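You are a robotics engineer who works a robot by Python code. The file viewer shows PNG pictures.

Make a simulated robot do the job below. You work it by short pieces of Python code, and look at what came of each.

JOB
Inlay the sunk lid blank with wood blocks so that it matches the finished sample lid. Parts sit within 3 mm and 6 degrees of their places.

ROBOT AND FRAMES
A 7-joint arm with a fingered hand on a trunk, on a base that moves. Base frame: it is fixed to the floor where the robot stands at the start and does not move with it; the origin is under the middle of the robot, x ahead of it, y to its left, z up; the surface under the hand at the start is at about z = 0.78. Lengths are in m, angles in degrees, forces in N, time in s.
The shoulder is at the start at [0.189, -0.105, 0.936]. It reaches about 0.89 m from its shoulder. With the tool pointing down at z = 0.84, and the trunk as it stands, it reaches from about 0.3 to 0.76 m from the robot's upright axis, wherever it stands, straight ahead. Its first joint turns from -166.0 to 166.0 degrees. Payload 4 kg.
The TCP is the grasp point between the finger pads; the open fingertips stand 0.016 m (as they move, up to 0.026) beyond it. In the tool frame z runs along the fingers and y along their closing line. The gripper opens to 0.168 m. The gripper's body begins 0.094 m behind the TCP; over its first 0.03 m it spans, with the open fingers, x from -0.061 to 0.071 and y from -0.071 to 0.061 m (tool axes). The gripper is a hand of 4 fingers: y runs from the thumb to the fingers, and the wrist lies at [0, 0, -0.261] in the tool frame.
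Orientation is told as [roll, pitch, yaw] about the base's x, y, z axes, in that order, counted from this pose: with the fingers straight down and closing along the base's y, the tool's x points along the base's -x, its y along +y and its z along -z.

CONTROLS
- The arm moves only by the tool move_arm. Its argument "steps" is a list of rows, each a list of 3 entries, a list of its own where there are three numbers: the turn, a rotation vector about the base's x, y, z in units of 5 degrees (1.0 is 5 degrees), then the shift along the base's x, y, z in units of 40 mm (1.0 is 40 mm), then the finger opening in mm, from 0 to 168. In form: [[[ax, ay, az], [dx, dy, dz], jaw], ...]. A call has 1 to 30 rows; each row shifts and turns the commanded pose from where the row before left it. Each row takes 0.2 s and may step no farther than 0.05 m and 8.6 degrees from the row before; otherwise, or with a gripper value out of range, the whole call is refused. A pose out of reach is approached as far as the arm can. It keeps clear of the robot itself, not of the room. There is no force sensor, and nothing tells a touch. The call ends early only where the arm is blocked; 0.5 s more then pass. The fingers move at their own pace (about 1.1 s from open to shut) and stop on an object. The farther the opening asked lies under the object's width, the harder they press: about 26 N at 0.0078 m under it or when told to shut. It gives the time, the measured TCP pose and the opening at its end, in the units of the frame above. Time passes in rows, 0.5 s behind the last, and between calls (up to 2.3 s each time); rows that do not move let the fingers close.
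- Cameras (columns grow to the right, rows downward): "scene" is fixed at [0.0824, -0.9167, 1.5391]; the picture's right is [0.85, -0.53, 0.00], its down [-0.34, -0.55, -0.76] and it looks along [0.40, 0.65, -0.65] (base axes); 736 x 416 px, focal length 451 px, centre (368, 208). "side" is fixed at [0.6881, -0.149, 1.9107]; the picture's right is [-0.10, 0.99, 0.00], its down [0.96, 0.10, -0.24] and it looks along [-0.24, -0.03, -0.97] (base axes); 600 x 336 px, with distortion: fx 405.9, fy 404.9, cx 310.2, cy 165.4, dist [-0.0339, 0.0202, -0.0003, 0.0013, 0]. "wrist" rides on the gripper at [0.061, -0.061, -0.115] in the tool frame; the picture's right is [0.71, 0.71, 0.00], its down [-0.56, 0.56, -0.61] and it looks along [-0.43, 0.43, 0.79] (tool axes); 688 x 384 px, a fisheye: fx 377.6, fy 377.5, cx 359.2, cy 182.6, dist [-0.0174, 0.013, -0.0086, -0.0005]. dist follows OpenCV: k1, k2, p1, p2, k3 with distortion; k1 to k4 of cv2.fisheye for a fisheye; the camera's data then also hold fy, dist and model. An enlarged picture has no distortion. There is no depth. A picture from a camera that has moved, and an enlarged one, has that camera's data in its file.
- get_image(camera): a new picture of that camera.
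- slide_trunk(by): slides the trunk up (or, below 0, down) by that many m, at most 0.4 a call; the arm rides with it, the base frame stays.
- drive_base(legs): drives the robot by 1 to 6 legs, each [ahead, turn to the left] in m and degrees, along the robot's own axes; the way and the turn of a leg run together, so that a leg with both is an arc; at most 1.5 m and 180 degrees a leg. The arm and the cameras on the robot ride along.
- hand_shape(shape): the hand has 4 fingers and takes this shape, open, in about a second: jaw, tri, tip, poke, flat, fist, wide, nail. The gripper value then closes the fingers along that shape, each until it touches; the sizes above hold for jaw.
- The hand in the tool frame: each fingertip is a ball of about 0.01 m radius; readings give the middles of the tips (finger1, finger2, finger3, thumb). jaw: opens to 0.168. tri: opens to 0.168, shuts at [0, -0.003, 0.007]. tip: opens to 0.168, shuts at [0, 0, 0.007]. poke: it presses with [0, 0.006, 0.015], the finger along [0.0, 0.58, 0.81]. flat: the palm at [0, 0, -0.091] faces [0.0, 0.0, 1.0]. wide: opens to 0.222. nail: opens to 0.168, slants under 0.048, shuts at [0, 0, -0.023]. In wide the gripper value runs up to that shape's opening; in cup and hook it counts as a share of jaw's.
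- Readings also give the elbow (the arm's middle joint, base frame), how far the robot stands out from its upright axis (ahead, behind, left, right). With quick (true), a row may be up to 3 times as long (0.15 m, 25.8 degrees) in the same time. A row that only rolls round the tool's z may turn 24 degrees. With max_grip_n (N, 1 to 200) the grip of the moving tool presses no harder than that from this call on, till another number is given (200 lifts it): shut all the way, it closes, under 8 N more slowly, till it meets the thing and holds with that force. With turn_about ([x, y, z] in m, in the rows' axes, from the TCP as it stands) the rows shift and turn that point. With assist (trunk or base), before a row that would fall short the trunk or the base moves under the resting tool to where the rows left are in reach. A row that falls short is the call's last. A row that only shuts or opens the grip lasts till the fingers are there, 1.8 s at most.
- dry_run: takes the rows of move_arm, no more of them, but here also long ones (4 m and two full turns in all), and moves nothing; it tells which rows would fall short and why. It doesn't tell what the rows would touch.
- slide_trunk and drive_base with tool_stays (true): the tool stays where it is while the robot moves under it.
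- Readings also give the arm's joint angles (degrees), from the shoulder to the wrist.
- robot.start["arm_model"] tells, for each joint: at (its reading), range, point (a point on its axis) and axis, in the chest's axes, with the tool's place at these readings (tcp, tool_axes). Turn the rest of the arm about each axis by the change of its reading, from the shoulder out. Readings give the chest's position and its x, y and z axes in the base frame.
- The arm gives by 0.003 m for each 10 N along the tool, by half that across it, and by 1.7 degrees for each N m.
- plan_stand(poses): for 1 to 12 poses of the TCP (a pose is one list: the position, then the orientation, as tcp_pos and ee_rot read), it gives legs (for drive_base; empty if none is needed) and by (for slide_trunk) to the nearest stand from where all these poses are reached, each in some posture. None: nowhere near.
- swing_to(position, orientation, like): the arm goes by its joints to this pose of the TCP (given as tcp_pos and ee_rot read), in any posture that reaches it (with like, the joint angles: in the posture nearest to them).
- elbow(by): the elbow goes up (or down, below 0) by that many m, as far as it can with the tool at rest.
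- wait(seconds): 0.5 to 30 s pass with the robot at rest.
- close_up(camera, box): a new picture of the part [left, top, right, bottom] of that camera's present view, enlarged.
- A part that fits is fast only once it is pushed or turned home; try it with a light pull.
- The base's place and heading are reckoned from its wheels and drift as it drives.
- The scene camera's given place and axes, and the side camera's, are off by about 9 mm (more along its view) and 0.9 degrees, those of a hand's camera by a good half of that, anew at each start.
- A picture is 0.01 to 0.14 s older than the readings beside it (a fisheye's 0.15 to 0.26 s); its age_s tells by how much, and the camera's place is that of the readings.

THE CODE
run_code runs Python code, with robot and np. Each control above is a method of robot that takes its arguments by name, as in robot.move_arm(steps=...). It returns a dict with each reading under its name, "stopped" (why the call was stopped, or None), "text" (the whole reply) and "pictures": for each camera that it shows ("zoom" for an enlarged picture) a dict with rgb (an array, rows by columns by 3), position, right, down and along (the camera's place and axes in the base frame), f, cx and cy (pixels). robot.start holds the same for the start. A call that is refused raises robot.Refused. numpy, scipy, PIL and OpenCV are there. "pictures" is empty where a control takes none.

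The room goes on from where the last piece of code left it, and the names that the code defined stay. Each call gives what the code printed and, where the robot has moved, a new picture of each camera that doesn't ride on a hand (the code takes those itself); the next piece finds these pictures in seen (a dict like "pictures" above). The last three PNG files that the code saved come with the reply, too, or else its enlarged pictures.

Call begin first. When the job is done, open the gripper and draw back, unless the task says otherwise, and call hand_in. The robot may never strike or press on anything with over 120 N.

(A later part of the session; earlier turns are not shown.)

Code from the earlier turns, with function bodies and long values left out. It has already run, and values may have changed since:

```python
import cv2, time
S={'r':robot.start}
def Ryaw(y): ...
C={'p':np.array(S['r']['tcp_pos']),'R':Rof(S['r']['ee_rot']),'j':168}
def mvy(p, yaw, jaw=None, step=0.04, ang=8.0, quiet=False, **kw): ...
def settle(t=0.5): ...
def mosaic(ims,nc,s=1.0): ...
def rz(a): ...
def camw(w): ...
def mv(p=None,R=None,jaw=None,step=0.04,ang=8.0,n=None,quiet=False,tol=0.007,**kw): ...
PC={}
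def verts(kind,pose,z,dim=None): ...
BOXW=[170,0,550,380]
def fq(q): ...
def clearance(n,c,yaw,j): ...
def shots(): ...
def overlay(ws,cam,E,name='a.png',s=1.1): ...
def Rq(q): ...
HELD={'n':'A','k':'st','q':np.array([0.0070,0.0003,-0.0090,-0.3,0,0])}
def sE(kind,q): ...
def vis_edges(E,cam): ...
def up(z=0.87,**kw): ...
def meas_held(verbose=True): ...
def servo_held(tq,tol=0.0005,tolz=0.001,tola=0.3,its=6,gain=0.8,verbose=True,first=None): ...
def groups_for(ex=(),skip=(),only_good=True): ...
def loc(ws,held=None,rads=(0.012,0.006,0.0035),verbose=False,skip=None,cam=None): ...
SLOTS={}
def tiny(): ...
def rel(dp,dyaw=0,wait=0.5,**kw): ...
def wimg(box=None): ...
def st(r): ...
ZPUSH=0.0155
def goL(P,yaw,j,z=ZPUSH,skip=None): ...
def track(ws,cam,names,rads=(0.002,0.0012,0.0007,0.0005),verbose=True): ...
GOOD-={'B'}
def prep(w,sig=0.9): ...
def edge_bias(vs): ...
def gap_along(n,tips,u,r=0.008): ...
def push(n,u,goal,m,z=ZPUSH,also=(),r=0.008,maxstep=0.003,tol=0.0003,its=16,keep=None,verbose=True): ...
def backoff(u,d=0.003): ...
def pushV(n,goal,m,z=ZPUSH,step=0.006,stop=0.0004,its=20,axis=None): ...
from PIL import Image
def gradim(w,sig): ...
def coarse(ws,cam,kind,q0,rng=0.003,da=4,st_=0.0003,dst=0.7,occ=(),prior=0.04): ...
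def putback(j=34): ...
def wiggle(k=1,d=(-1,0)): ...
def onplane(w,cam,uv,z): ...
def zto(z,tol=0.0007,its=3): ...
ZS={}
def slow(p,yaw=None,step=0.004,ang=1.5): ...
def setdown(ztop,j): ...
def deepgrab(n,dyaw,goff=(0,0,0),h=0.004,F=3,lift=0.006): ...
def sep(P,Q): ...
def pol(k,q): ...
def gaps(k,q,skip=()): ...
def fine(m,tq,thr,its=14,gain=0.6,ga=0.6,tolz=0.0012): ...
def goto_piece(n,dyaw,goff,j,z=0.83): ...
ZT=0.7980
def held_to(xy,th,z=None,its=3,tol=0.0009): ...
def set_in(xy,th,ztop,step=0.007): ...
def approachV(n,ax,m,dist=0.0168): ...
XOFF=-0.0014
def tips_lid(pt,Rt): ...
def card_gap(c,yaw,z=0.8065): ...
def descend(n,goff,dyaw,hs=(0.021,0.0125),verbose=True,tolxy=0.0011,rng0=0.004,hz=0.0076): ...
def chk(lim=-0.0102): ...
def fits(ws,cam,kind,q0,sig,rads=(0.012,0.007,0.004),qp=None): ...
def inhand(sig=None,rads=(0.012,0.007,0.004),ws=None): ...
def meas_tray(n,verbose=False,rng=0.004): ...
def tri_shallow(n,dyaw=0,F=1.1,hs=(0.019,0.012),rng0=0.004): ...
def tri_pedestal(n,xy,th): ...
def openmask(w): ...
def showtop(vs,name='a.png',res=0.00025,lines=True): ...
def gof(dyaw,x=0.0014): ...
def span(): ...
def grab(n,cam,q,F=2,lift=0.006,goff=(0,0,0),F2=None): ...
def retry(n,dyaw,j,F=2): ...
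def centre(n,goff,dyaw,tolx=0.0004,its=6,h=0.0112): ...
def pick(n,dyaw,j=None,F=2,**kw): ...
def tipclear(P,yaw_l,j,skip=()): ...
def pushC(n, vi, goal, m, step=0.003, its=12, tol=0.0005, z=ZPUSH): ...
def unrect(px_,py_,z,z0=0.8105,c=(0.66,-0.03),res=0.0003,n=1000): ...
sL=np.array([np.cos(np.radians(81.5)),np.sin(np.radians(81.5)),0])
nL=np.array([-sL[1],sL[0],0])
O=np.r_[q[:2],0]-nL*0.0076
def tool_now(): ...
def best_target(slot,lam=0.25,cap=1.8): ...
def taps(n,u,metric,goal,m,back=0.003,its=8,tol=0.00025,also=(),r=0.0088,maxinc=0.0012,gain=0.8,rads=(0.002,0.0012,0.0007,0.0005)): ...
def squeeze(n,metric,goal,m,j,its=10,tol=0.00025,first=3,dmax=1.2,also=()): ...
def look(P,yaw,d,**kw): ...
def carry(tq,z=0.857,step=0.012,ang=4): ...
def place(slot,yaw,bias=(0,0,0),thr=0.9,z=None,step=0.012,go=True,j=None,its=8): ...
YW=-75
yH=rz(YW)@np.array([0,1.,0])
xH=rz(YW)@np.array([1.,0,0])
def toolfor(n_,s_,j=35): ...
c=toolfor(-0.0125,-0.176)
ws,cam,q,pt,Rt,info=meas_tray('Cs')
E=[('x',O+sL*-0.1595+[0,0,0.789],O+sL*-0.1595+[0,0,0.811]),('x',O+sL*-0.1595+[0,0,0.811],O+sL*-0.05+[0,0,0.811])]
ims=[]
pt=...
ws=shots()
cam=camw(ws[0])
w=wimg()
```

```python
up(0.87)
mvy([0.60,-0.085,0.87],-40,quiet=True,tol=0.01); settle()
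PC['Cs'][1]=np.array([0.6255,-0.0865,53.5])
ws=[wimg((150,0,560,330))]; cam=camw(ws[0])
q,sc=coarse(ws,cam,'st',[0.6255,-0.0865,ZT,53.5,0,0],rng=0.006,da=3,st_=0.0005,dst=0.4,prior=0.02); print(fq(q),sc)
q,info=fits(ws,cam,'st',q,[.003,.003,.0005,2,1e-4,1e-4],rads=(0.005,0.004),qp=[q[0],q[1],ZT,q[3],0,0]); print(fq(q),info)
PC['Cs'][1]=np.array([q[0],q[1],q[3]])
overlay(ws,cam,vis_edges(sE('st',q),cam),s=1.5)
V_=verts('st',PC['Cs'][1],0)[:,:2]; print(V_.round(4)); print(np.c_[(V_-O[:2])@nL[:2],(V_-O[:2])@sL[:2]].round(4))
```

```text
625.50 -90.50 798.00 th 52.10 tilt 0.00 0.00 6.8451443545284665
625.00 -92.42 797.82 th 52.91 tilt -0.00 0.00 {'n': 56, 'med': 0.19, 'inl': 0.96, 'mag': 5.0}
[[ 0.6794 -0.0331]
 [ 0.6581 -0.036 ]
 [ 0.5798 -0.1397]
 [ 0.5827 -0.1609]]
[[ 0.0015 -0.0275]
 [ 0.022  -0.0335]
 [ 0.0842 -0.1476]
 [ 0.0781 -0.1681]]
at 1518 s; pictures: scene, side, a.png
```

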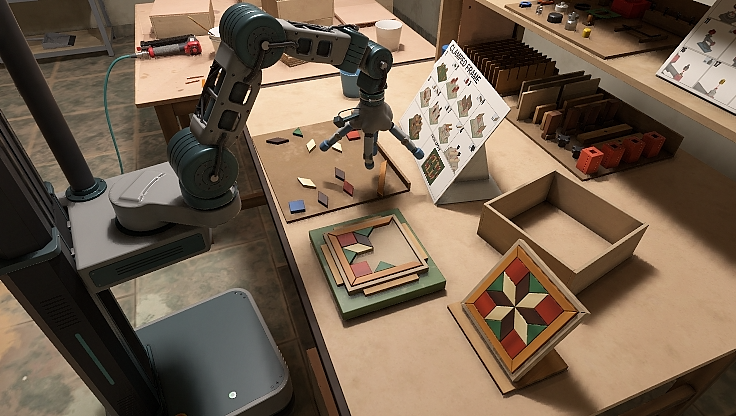

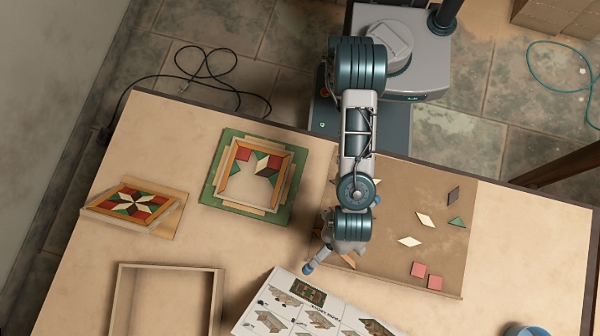

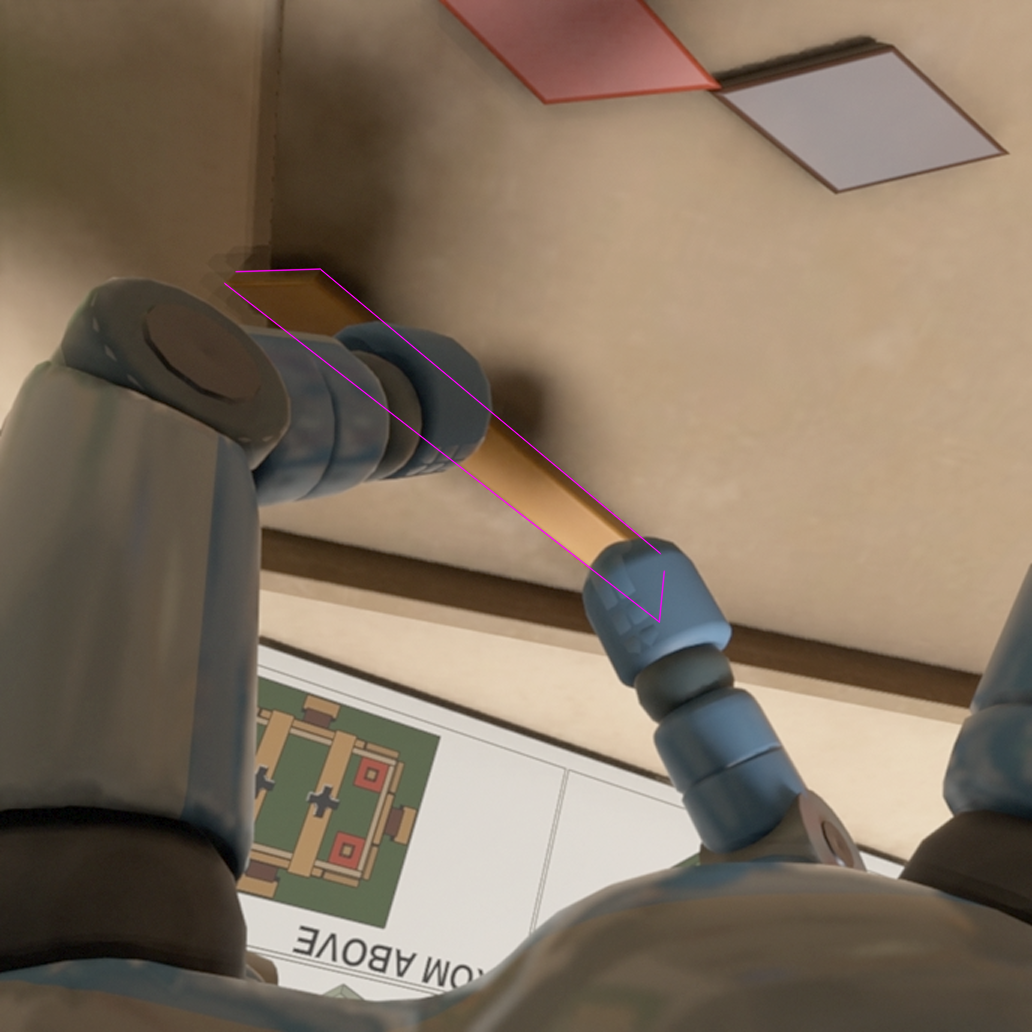

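```python
yaw=-98.5; yH=Ryaw(yaw)[:,1]; xH=Ryaw(yaw)[:,0]; print(yH,xH)
A_=V_[0]; B_=V_[3]; d=(B_-A_)/np.linalg.norm(B_-A_); nrm=np.array([-d[1],d[0]]); 
if nrm@nL[:2]>0: nrm=-nrm
f2=A_+d*0.066+nrm*0.0135; n0=(f2-O[:2])@nL[:2]; s0=(f2-O[:2])@sL[:2]; print('finger2 at',n0,s0)
P=toolfor(n0,s0,35); print(P,card_gap(P[:2],yaw,0.808))
mvy([P[0],P[1],0.87],yaw,jaw=35,quiet=True,tol=0.01); mvy([P[0],P[1],0.83],yaw,step=0.01,quiet=True); settle()
for i in range(2):
    t=tool_now(); e=np.r_[P[:2]-t[:2],0.826-t[2]]; print(t,e); rel(e,step=0.004)
ws,cam,q,pt,Rt,info=meas_tray('Cs'); print(fq(q),info,pt)
overlay(ws,cam,vis_edges(sE('st',q),cam))
```

```text
[ 0.98901586 -0.14780941  0.        ] [0.14780941 0.98901586 0.        ]
finger2 at 0.021210810478786698 -0.09186763499555582
[ 0.62401619 -0.08853829  0.        ] [120, 86, 114, 84, 137, 113, 197]
[ 0.62116727 -0.08681641  0.83032295] [ 0.00284892 -0.00172188 -0.00432295]
[ 0.62450829 -0.08704216  0.82501795] [-0.00049209 -0.00149613  0.00098205]
625.89 -92.49 798.38 th 53.02 tilt 0.00 -0.00 {'n': 127, 'med': 0.18, 'inl': 0.89, 'mag': 6.2} [ 0.62489248 -0.09079284  0.82688873]
at 1524 s; pictures: scene, side, a.png
```

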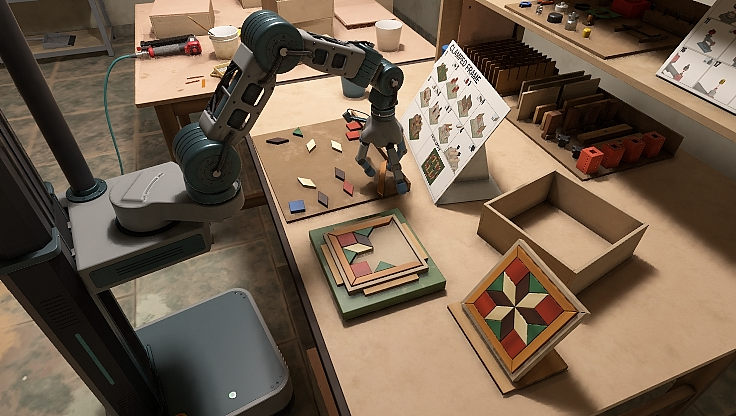

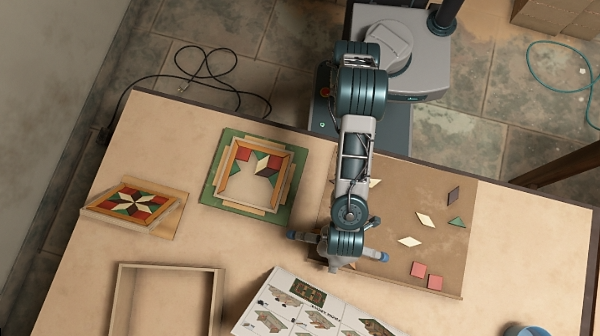

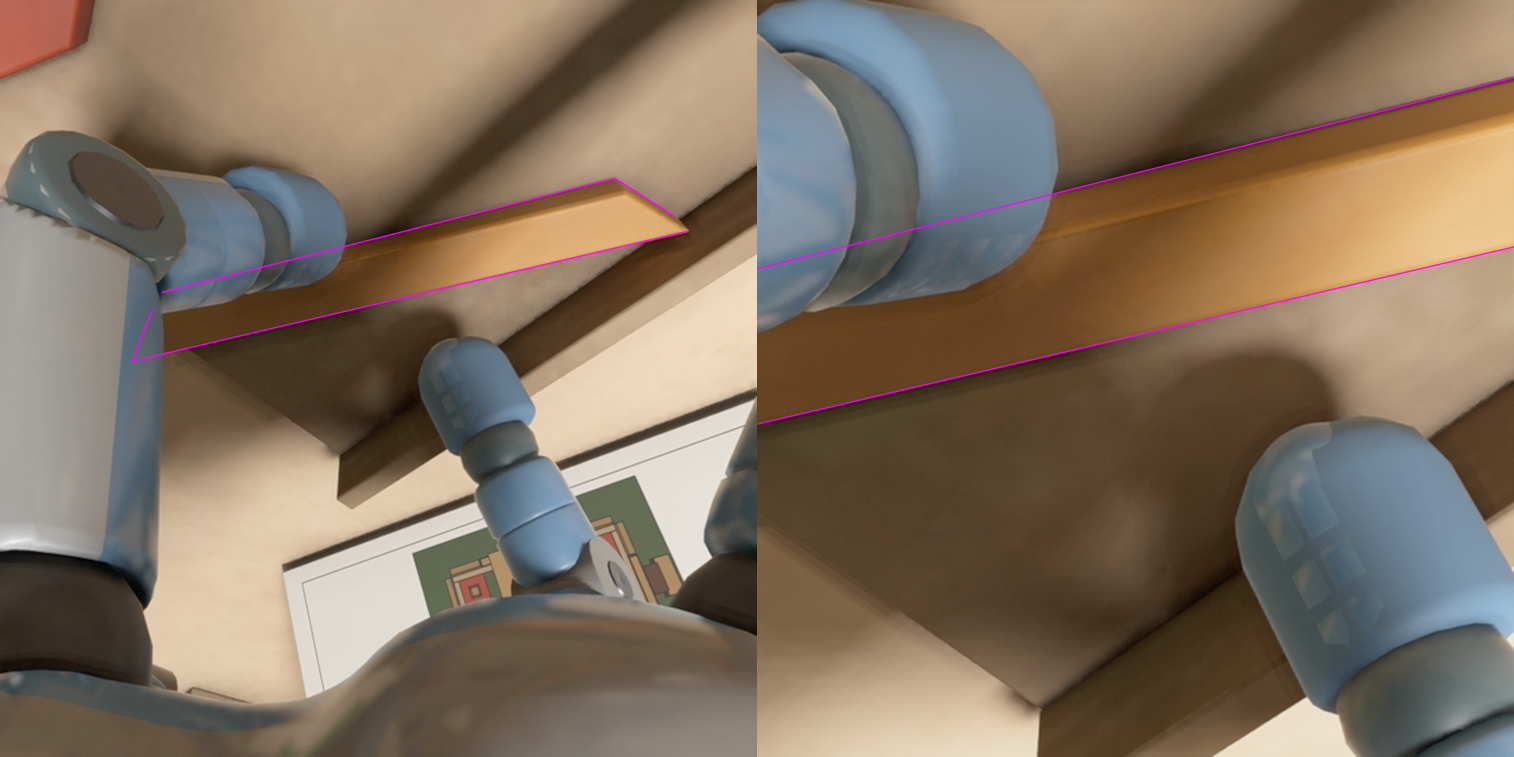

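```python
PC['Cs'][1]=np.array([q[0],q[1],q[3]])
rel([0,0.001,0.8125-pt[2]],step=0.003); zto(0.8082); print(st(S['r']),tool_now())
u=np.array([-0.93,0.37,0]); u/=np.linalg.norm(u)
for i in range(6):
    old=PC['Cs'][1].copy()
    rel(u*0.005,step=0.0015)
    if i>0: PC['Cs'][1][:2]+=u[:2]*0.004; PC['Cs'][1][2]+=1.0
    ws,cam,q,pt,Rt,info=meas_tray('Cs'); PC['Cs'][1]=np.array([q[0],q[1],q[3]])
    V_=verts('st',PC['Cs'][1],0)[:,:2]; print(fq(q),info,pt.round(4),'tip n %.1f'%((V_[0]-O[:2])@nL[:2]*1000))
    if info['inl']<0.6: break
overlay(ws,cam,vis_edges(sE('st',q),cam))
```

```text
t 1527.3 w 35.4 f2 26.8 6.8 th -26.7 6.3 f1 124.4 -13.1 f3 -124.0 -13.4 z 0.8087 [ 0.6248746  -0.08859357  0.80822828]
624.61 -91.83 798.18 th 53.46 tilt 0.00 -0.00 {'n': 144, 'med': 0.2, 'inl': 0.89, 'mag': 7.7} [ 0.6207 -0.0868  0.808 ] tip n 2.6
620.32 -88.17 798.79 th 54.34 tilt 0.00 -0.00 {'n': 143, 'med': 0.18, 'inl': 0.91, 'mag': 7.8} [ 0.6157 -0.0839  0.8083] tip n 8.4
615.49 -85.64 799.15 th 55.37 tilt 0.00 -0.00 {'n': 145, 'med': 0.17, 'inl': 0.91, 'mag': 7.7} [ 0.6102 -0.0823  0.8084] tip n 14.8
611.58 -82.43 799.32 th 55.58 tilt 0.00 -0.00 {'n': 146, 'med': 0.17, 'inl': 0.9, 'mag': 7.9} [ 0.606  -0.0793  0.8086] tip n 19.4
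607.27 -80.60 799.37 th 55.60 tilt 0.00 -0.00 {'n': 145, 'med': 0.16, 'inl': 0.88, 'mag': 7.2} [ 0.6006 -0.0792  0.8083] tip n 23.9
603.09 -77.52 798.82 th 55.71 tilt 0.00 -0.00 {'n': 146, 'med': 0.2, 'inl': 0.9, 'mag': 7.1} [ 0.5964 -0.0763  0.8076] tip n 28.7
at 1537 s; pictures: scene, side, a.png
```

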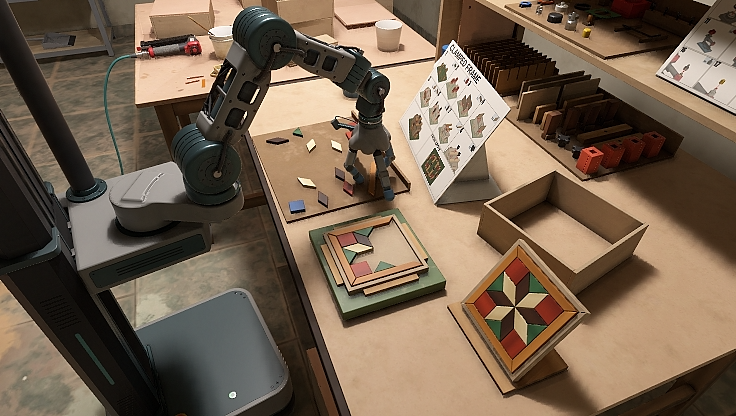

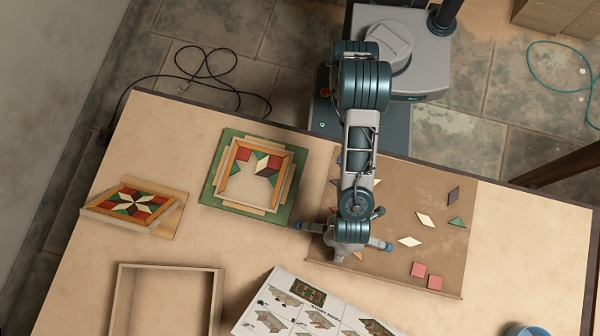

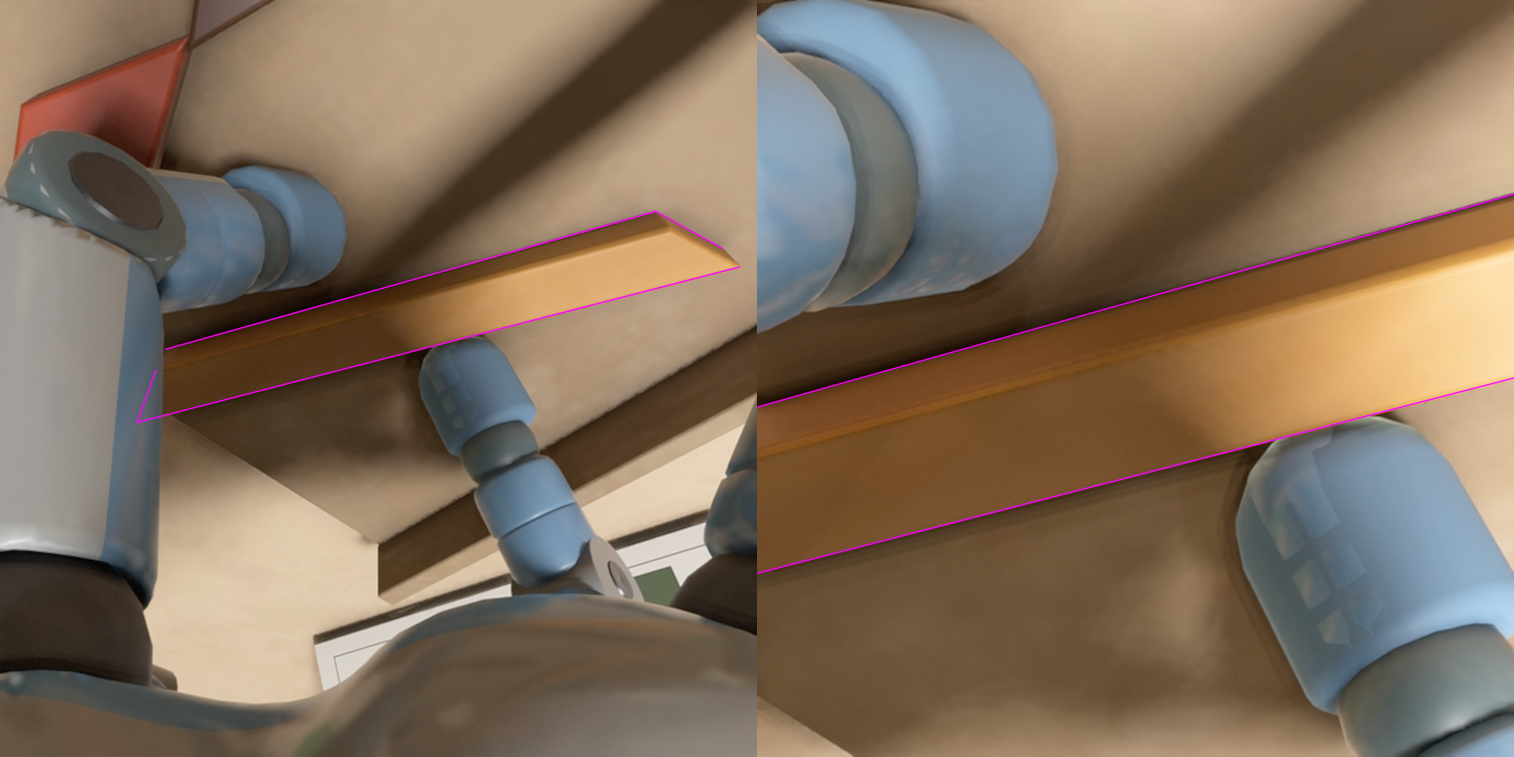

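```python
rel(-u*0.003,step=0.002,wait=0); rel([0,0,0.02],step=0.004)
p=PC['Cs'][1]; g=gof(180); c=p[:2]+(rz(p[2])@g)[:2]; yaw=p[2]-180
print(clearance('Cs',c,yaw,24),card_gap(c,yaw))
mvy([c[0],c[1],0.83],yaw,jaw=24,step=0.008,ang=5,quiet=True); settle()
ws,cam,q=descend('Cs',g,180,hz=0.0095); ws,cam,q=centre('Cs',g,180,h=0.0086,tolx=0.0008,its=5)
overlay(ws,cam,vis_edges(sE('st',q),cam)); print(st(S['r']),fq(q))
```

```text
[(np.float64(38.7), 'redr'), (np.float64(41.2), 'D2'), (np.float64(116.6), 'D1')] [92, 153, 90, 146, 122, 166, 192]
 tool in piece [-0.32  4.32 31.92] 0.98 z 0.8303 jump [ 1.6 -0.  -0.1] 171 0.94
 tool in piece [ 1.68  2.3  20.44] 0.17 z 0.8191 jump [-0.8  0.5  0.1] 165 0.93
 tool in piece [ 0.49  0.83 21.57] -0.36 z 0.8202 jump [ 0.8 -0.3  0. ] 162 0.93
 tool in piece [-0.91 -0.35 12.7 ] 0.23 z 0.8105 jump [-0.6 -0.4 -0.1] 168 0.9
 tool in piece [ 0.42 -0.6   8.37] 0.2 z 0.8071 jump [0.5 1.  0. ] 172 0.91
 tool in piece [ 0.42 -0.6   8.37] -0.2 z 0.8071 172 0.92
t 1546.6 w 25.3 f2 22.3 6.1 th -21.0 6.3 f1 124.4 -13.1 f3 -124.0 -13.4 z 0.8071 604.49 -76.71 798.70 th 55.62 tilt 0.00 -0.00
at 1547 s; pictures: scene, side, a.png
```

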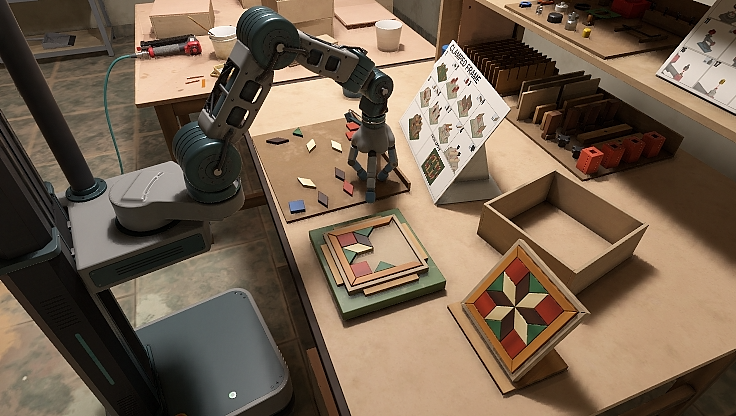

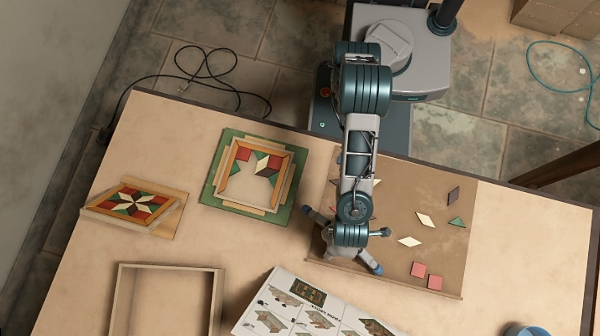

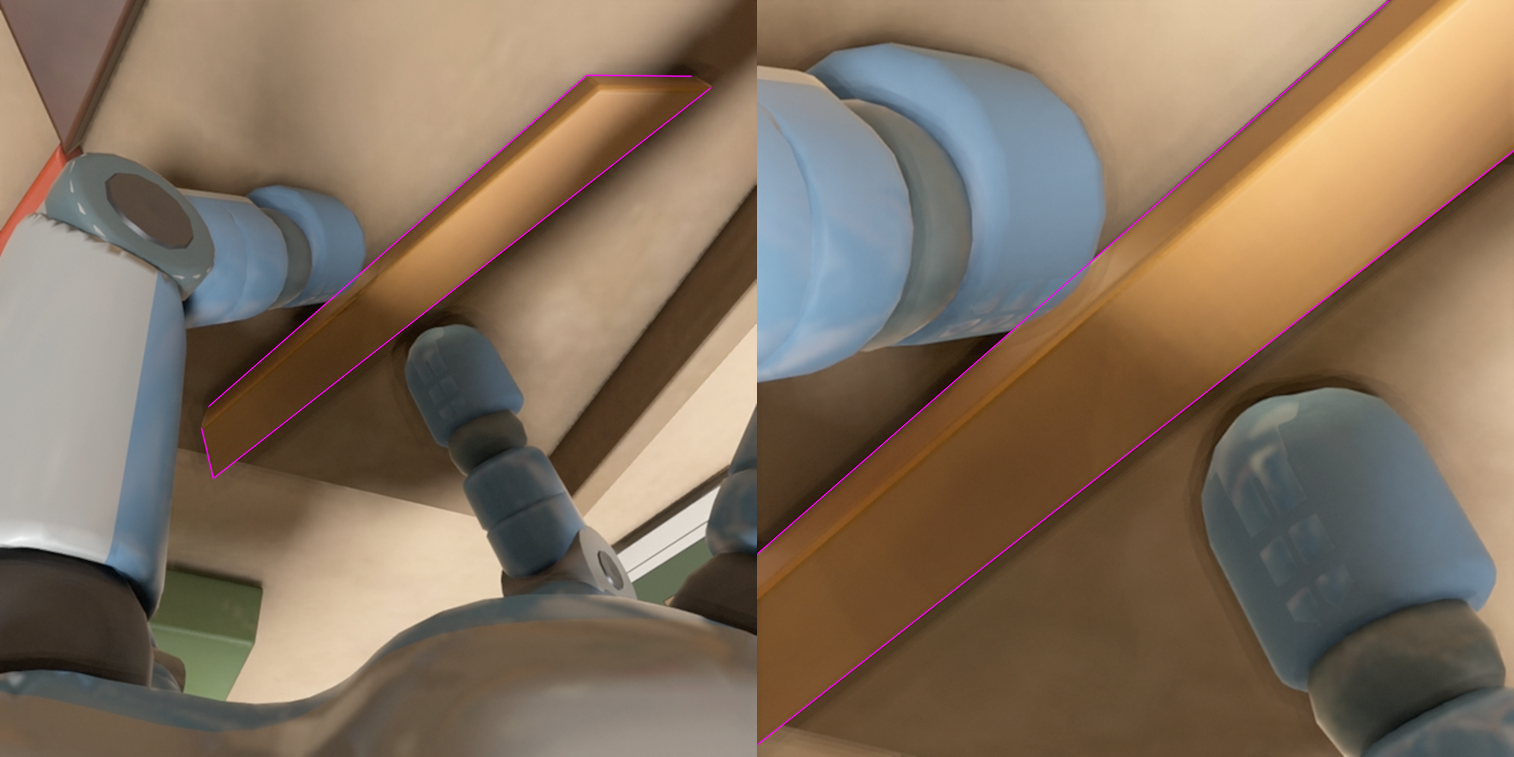

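```python
rel([0,0,0.0003],step=0.001); print(st(S['r']))
ws,cam,q,pt,Rt,info=meas_tray('Cs',rng=0.0018)
grab('Cs',cam,q,F=1.3,goff=g,lift=0.002)
settle(1.5); ws=chk()
```

```text
t 1547.4 w 25.3 f2 22.3 6.1 th -21.0 6.3 f1 124.4 -13.1 f3 -124.0 -13.4 z 0.8071
 shut t 1549.4 w 13.8 f2 15.6 7.4 th -15.0 5.3 f1 120.8 -10.3 f3 -119.8 -9.4 z 0.8072
    -0.78 0.12 -8.38 th 180.06 tilt -0.26 0.61 {'n': 138, 'med': 0.21, 'inl': 0.99, 'mag': 6.6}
   t 1552.4 w 13.8 f2 15.6 7.4 th -15.0 5.3 f1 120.8 -10.3 f3 -119.8 -9.4 z 0.8098 -1.16 0.35 -8.97 th 179.73 tilt -0.61 0.10 139 0.99
   t 1553.5 w 13.8 f2 15.6 7.4 th -15.0 5.3 f1 120.8 -10.3 f3 -119.8 -9.4 z 0.8117 -1.10 0.37 -8.97 th 179.75 tilt -0.97 0.13 138 0.99
   t 1555.0 w 13.8 f2 15.6 7.4 th -15.0 5.3 f1 120.8 -10.3 f3 -119.8 -9.4 z 0.8117 -1.10 0.42 -9.01 th 179.73 tilt -1.27 0.10 138 0.99
at 1555 s; pictures: scene, side, a.png
```

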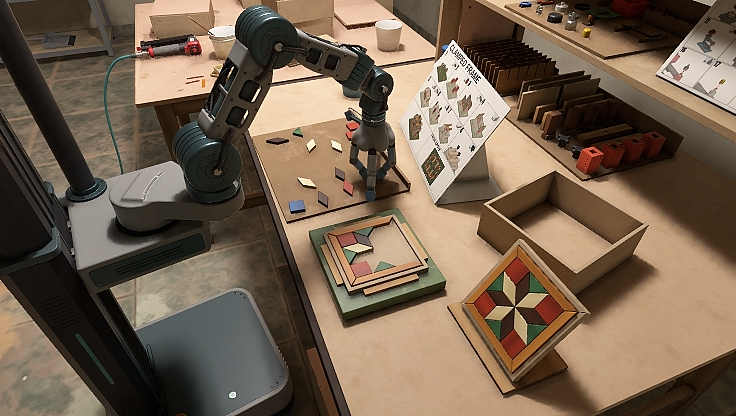

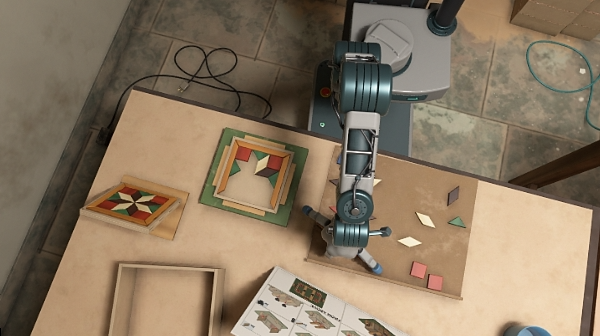

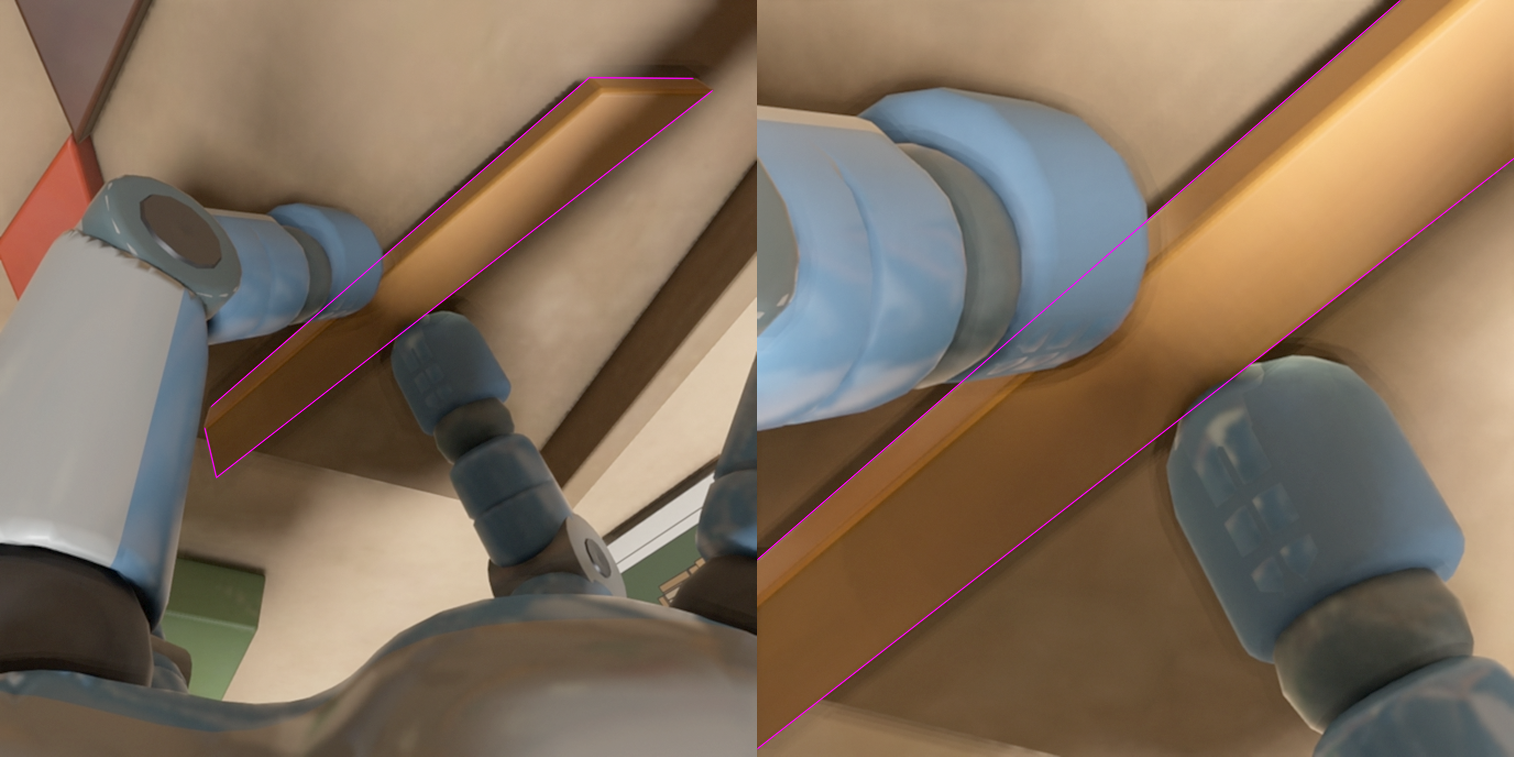

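```python
ws=slow([C['p'][0],C['p'][1],0.8205],step=0.002)
th=145.3; yaw=th-180; qh=HELD['q']; p=np.r_[np.array([0.558,0.127])-(rz(yaw)@qh[:3])[:2],0.8205]
ws=slow(p,yaw,step=0.010,ang=4)
held_to((0.558,0.127),th,its=2,tol=0.002)
setdown(ZT+0.0093,24)
ws,cam,q,pt,Rt,info=meas_tray('Cs'); print(fq(q),info); overlay(ws,cam,vis_edges(sE('st',q),cam))
```

```text
t 1556.7 w 13.8 f2 15.6 7.4 th -15.0 5.3 f1 120.8 -10.3 f3 -119.8 -9.4 z 0.8199 -1.14 0.47 -9.12 th 179.67 tilt -1.41 -0.03 138 0.99
   t 1562.2 w 13.8 f2 15.6 7.4 th -15.0 5.3 f1 120.8 -10.3 f3 -119.8 -9.4 z 0.8218 -1.07 0.35 -9.05 th 179.62 tilt -0.60 -0.13 137 0.96
  held 553.59 127.42 812.60 th 145.62 tilt 0.13 0.02
   t 1563.5 w 13.8 f2 15.6 7.4 th -15.0 5.3 f1 120.8 -10.3 f3 -119.8 -9.4 z 0.8198 -1.16 0.20 -8.92 th 179.66 tilt 0.44 -0.04 137 0.95
  held 558.14 128.08 811.04 th 145.62 tilt 0.61 -0.29
down 559.18 127.99 808.42 th 145.62 tilt 1.15 -0.66 t 1564.9 w 13.8 f2 15.6 7.4 th -15.0 5.3 f1 120.8 -10.3 f3 -119.8 -9.4 z 0.8164
559.34 128.43 807.66 th 145.57 tilt 0.00 0.00 {'n': 169, 'med': 0.26, 'inl': 0.93, 'mag': 5.3}
at 1567 s; pictures: scene, side, a.png
```

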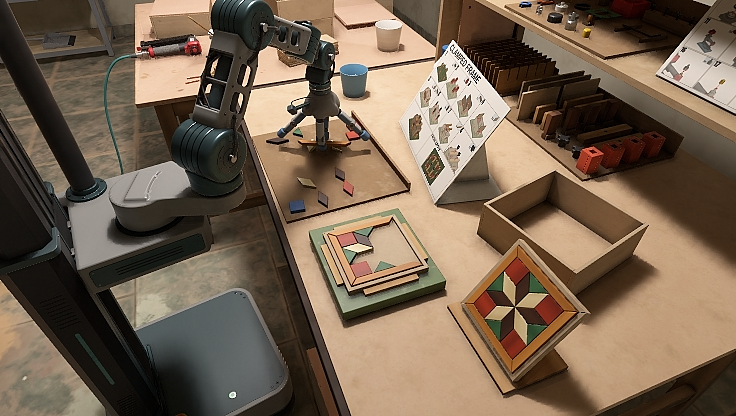

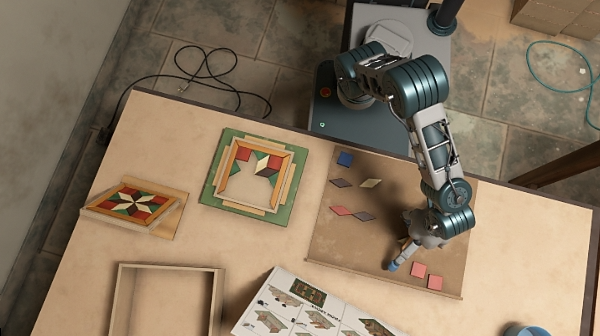

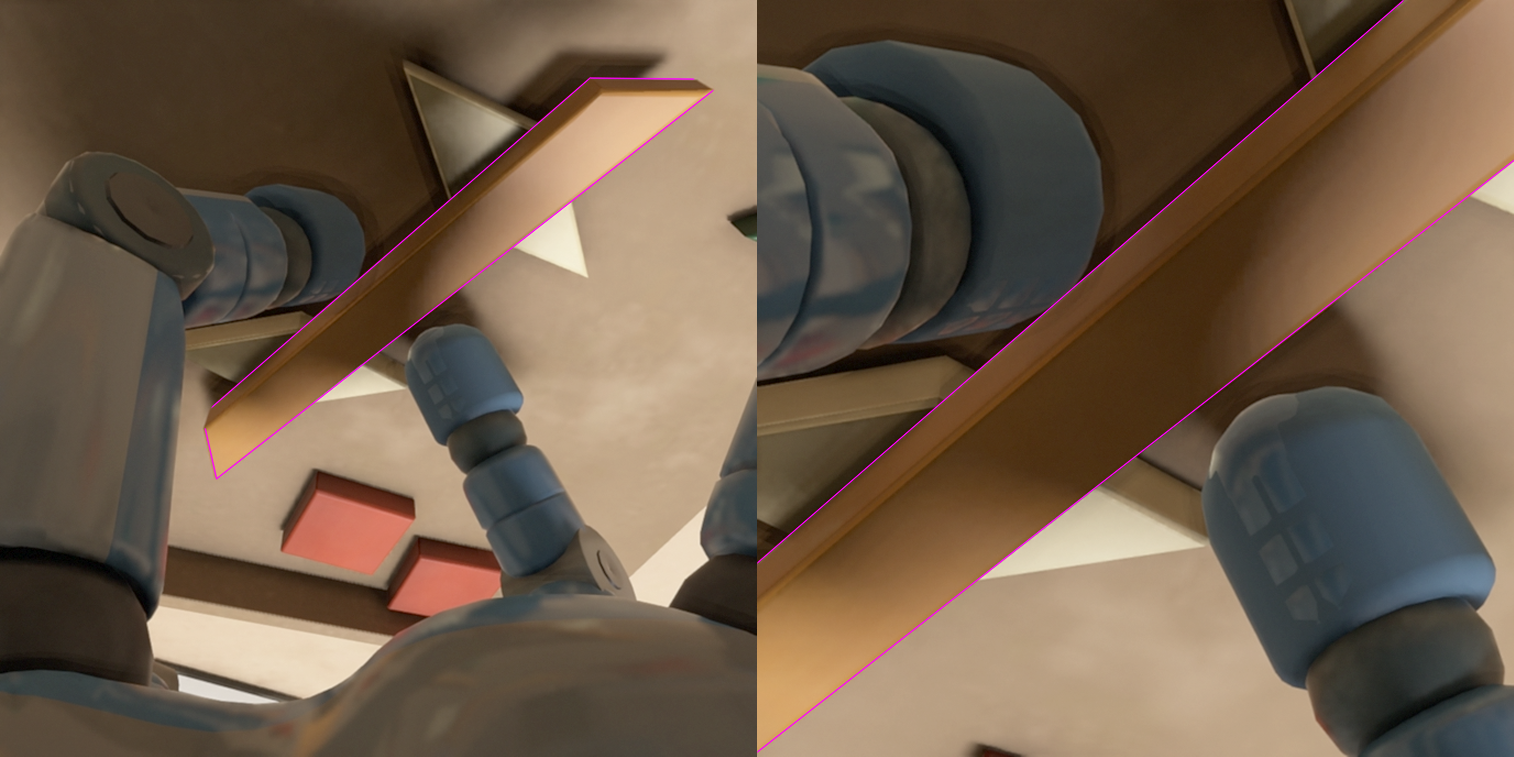

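```python
PC['Cs'][1]=np.array([q[0],q[1],q[3]]); ZS['Cs']=0.8075
print(ZPUSH, SLOTS['st0']); b=best_target('st0')
deepgrab('Cs',180,goff=g,h=0.0045,F=3,lift=0.006)
settle(1.0); ws=chk()
```

```text
0.0155 ('st', array([ 0.07329683,  0.        , 90.        ]), 'orange')
st0 ('orange',) bias [-0.37  0.22  0.  ] [(0.75, 'wall'), (0.82, 'Ds'), (0.85, 'B')]
 tool in piece [0.36 0.18 8.3 ] -0.3 {'n': 168, 'med': 0.23, 'inl': 0.97, 'mag': 5.8}
 tool in piece [0.44 0.14 5.66] 0.21 {'n': 170, 'med': 0.21, 'inl': 0.98, 'mag': 6.1}
 tool in piece [-0.67 -0.09  4.56] 0.22 {'n': 168, 'med': 0.24, 'inl': 0.97, 'mag': 6.2}
 shut t 1571.0 w 9.4 f2 15.7 6.5 th -14.4 7.1 f1 111.9 -3.3 f3 -111.9 -3.2 z 0.8134
    -2.18 0.53 -4.96 th -179.93 tilt 0.80 -0.24 {'n': 139, 'med': 0.22, 'inl': 0.99, 'mag': 5.8}
   t 1572.4 w 9.1 f2 15.7 6.5 th -14.4 7.1 f1 111.9 -3.3 f3 -111.9 -3.2 z 0.8167 -2.15 0.59 -5.22 th -179.97 tilt 1.25 -0.36 139 0.94
   t 1573.4 w 9.1 f2 15.7 6.5 th -14.4 7.1 f1 111.9 -3.3 f3 -111.9 -3.2 z 0.8166 -2.16 0.56 -5.19 th -179.96 tilt 1.53 -0.33 139 0.94
at 1573 s; pictures: scene, side, a.png
```

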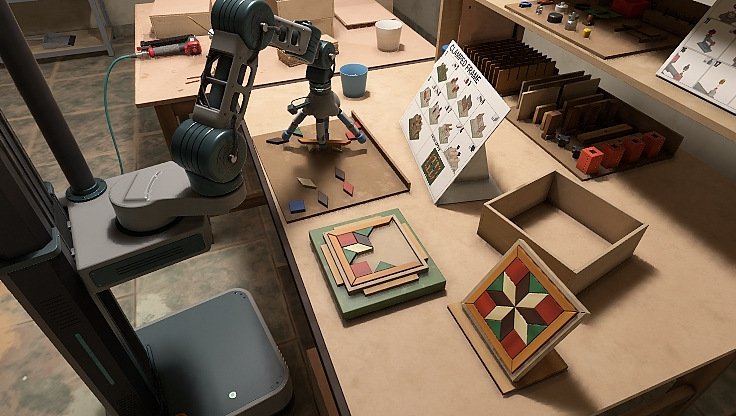

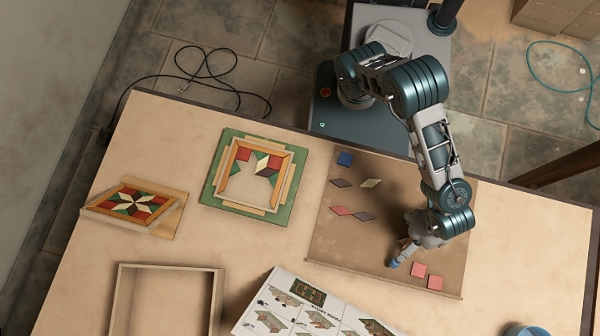

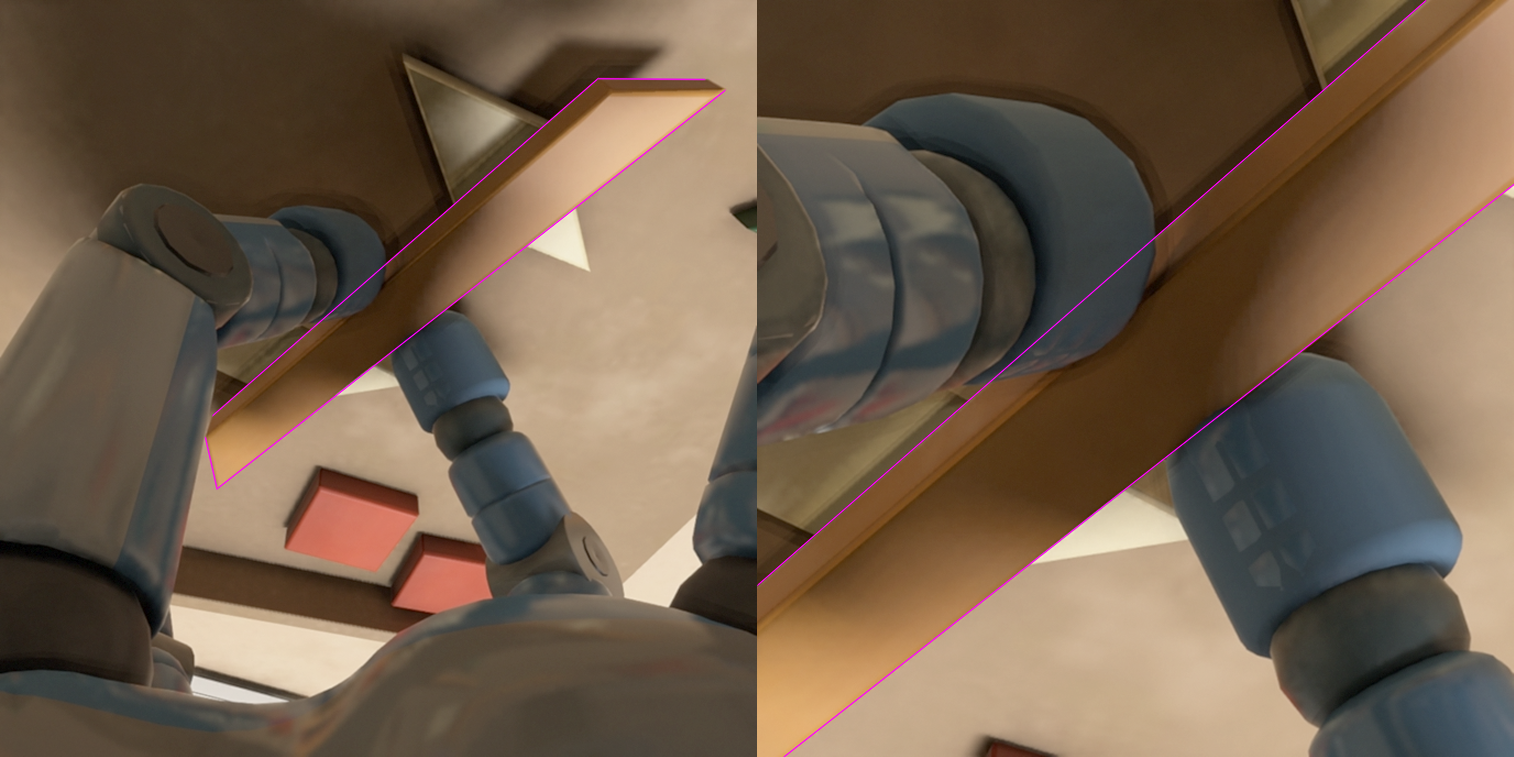

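```python
for i in range(3):
    settle(2.0); ws=chk()
tiny()
```

```text
t 1575.4 w 9.1 f2 15.7 6.5 th -14.4 7.1 f1 111.9 -3.3 f3 -111.9 -3.2 z 0.8166 -2.14 0.52 -5.14 th -179.93 tilt 1.74 -0.27 139 0.94
   t 1577.4 w 9.1 f2 15.7 6.5 th -14.4 7.1 f1 111.9 -3.3 f3 -111.9 -3.2 z 0.8166 -2.14 0.49 -5.12 th -179.91 tilt 1.91 -0.24 139 0.94
   t 1579.4 w 9.1 f2 15.7 6.5 th -14.4 7.1 f1 111.9 -3.3 f3 -111.9 -3.2 z 0.8166 -2.14 0.47 -5.11 th -179.90 tilt 2.03 -0.23 139 0.95
at 1579 s; pictures: scene, side, a.png
```

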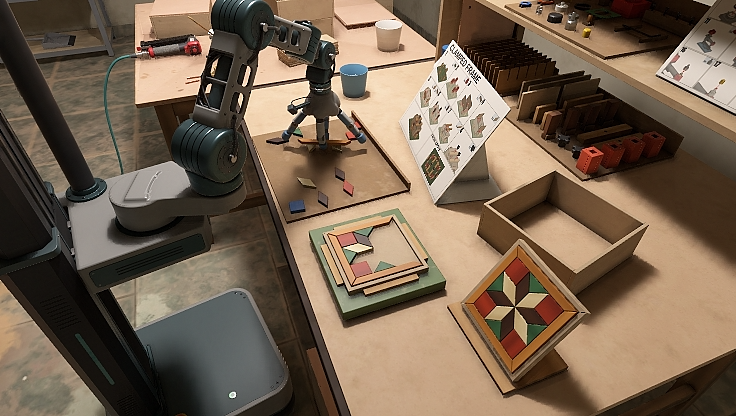

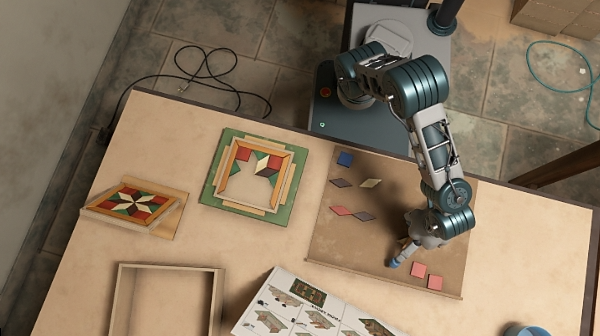

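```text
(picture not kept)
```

```python
xy=np.array([0.0733-0.0042,0.0002])
carry([xy[0],xy[1],0.024,90],step=0.009,ang=3)
m,ok=servo_held([xy[0],xy[1],0.020,90],tol=0.0012,tolz=0.0015,tola=0.4,its=2)
m,ok=servo_held([xy[0],xy[1],0.0160,90],tol=0.0006,tolz=0.001,tola=0.3,its=3,first=m,gain=0.6)
ws,cam,q=m; print(loc.info,gaps('st',q))
overlay(ws,cam,vis_edges([e for g_ in groups_for() for e in g_[1]],cam)+vis_edges(sE('st',q),cam))
```

```text
t 1587.2 w 10.6 f2 16.3 7.3 th -15.6 7.3 f1 111.3 -2.2 f3 -111.9 -3.2 z 0.8562 -2.26 0.40 -4.92 th -179.82 tilt 1.50 0.15 145 0.99
yaw -99.9 t 1595.1 w 10.6 f2 16.3 7.3 th -15.6 7.3 f1 111.3 -2.2 f3 -111.9 -3.2 z 0.8553
 lid 64.40 -1.37 22.45 th 91.16 tilt 0.10 -0.80 | hand -2.28 0.46 -4.98 -179.8 144 0.98
 lid 69.33 1.15 20.95 th 89.72 tilt -0.38 -0.57 | hand -3.08 0.40 -4.82 -180.0 145 0.97
 lid 69.08 -0.78 15.84 th 89.88 tilt 0.03 0.40 | hand -2.24 0.62 -5.09 -179.8 143 0.98
 lid 68.84 0.51 15.46 th 89.87 tilt -0.06 0.86 | hand -2.28 0.69 -5.14 -179.9 144 0.99
{'n': 198, 'med': 0.26, 'inl': 0.85, 'dx': array([-0.16,  0.  ,  1.16,  0.41,  1.3 , -0.56])} [(-2.09, 'B'), (-2.0, 'Ds'), (0.66, 'wall')]
at 1600 s; pictures: scene, side, a.png
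```

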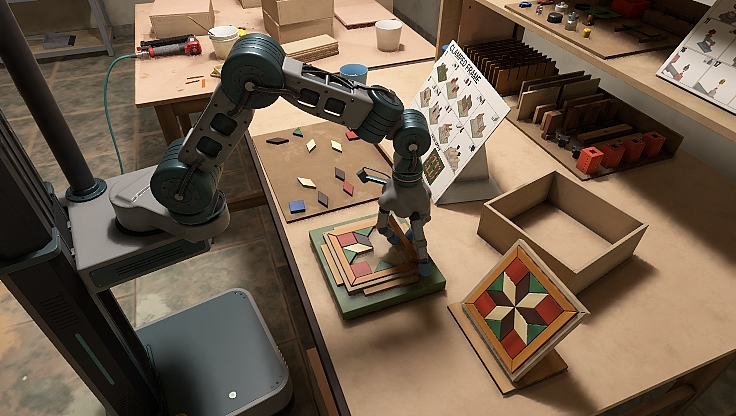

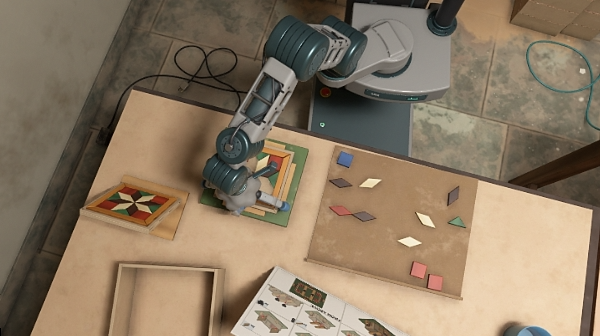

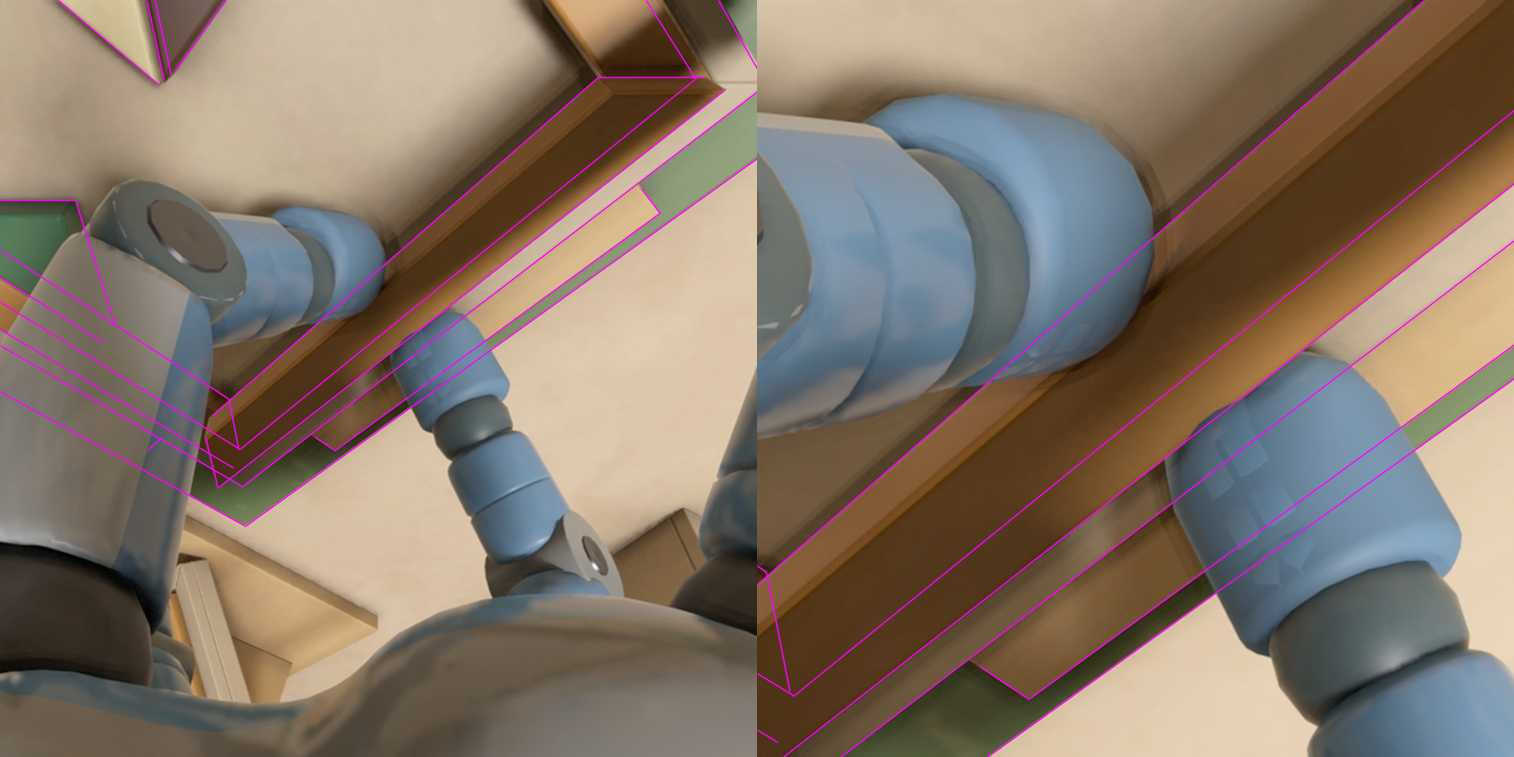

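```python
rel([0,0,-0.0018],step=0.001); m=meas_held()
if m[2][2]>0.0142: rel([0,0,-0.0008],step=0.001); m=meas_held()
ws,cam,q=m
mv(jaw=30,n=1,quiet=True); settle()
ws2=shots(); q0=q.copy(); q0[2]=0.013; q0[4:]=0
cam2=loc(ws2,held=None,cam=cam,rads=(0.006,0.0035))
q1,info=fits(ws2,cam2,'st',q0,(.002,.002,.001,2,.01,.01),rads=(0.012,0.007,0.004)); print(fq(q1),info)
overlay(ws2,cam2,vis_edges(sE('st',q1),cam2))
```

```text
lid 69.37 0.15 14.28 th 89.85 tilt -0.05 1.36 | hand -2.21 0.71 -5.20 -179.9 144 1.0
 lid 69.52 0.14 13.96 th 89.77 tilt -0.15 1.52 | hand -2.24 0.67 -5.24 -180.0 144 1.0
67.97 0.09 13.65 th 89.63 tilt -0.10 0.44 {'n': 182, 'med': 0.22, 'inl': 0.98, 'mag': 5.6}
at 1603 s; pictures: scene, side, a.png
```

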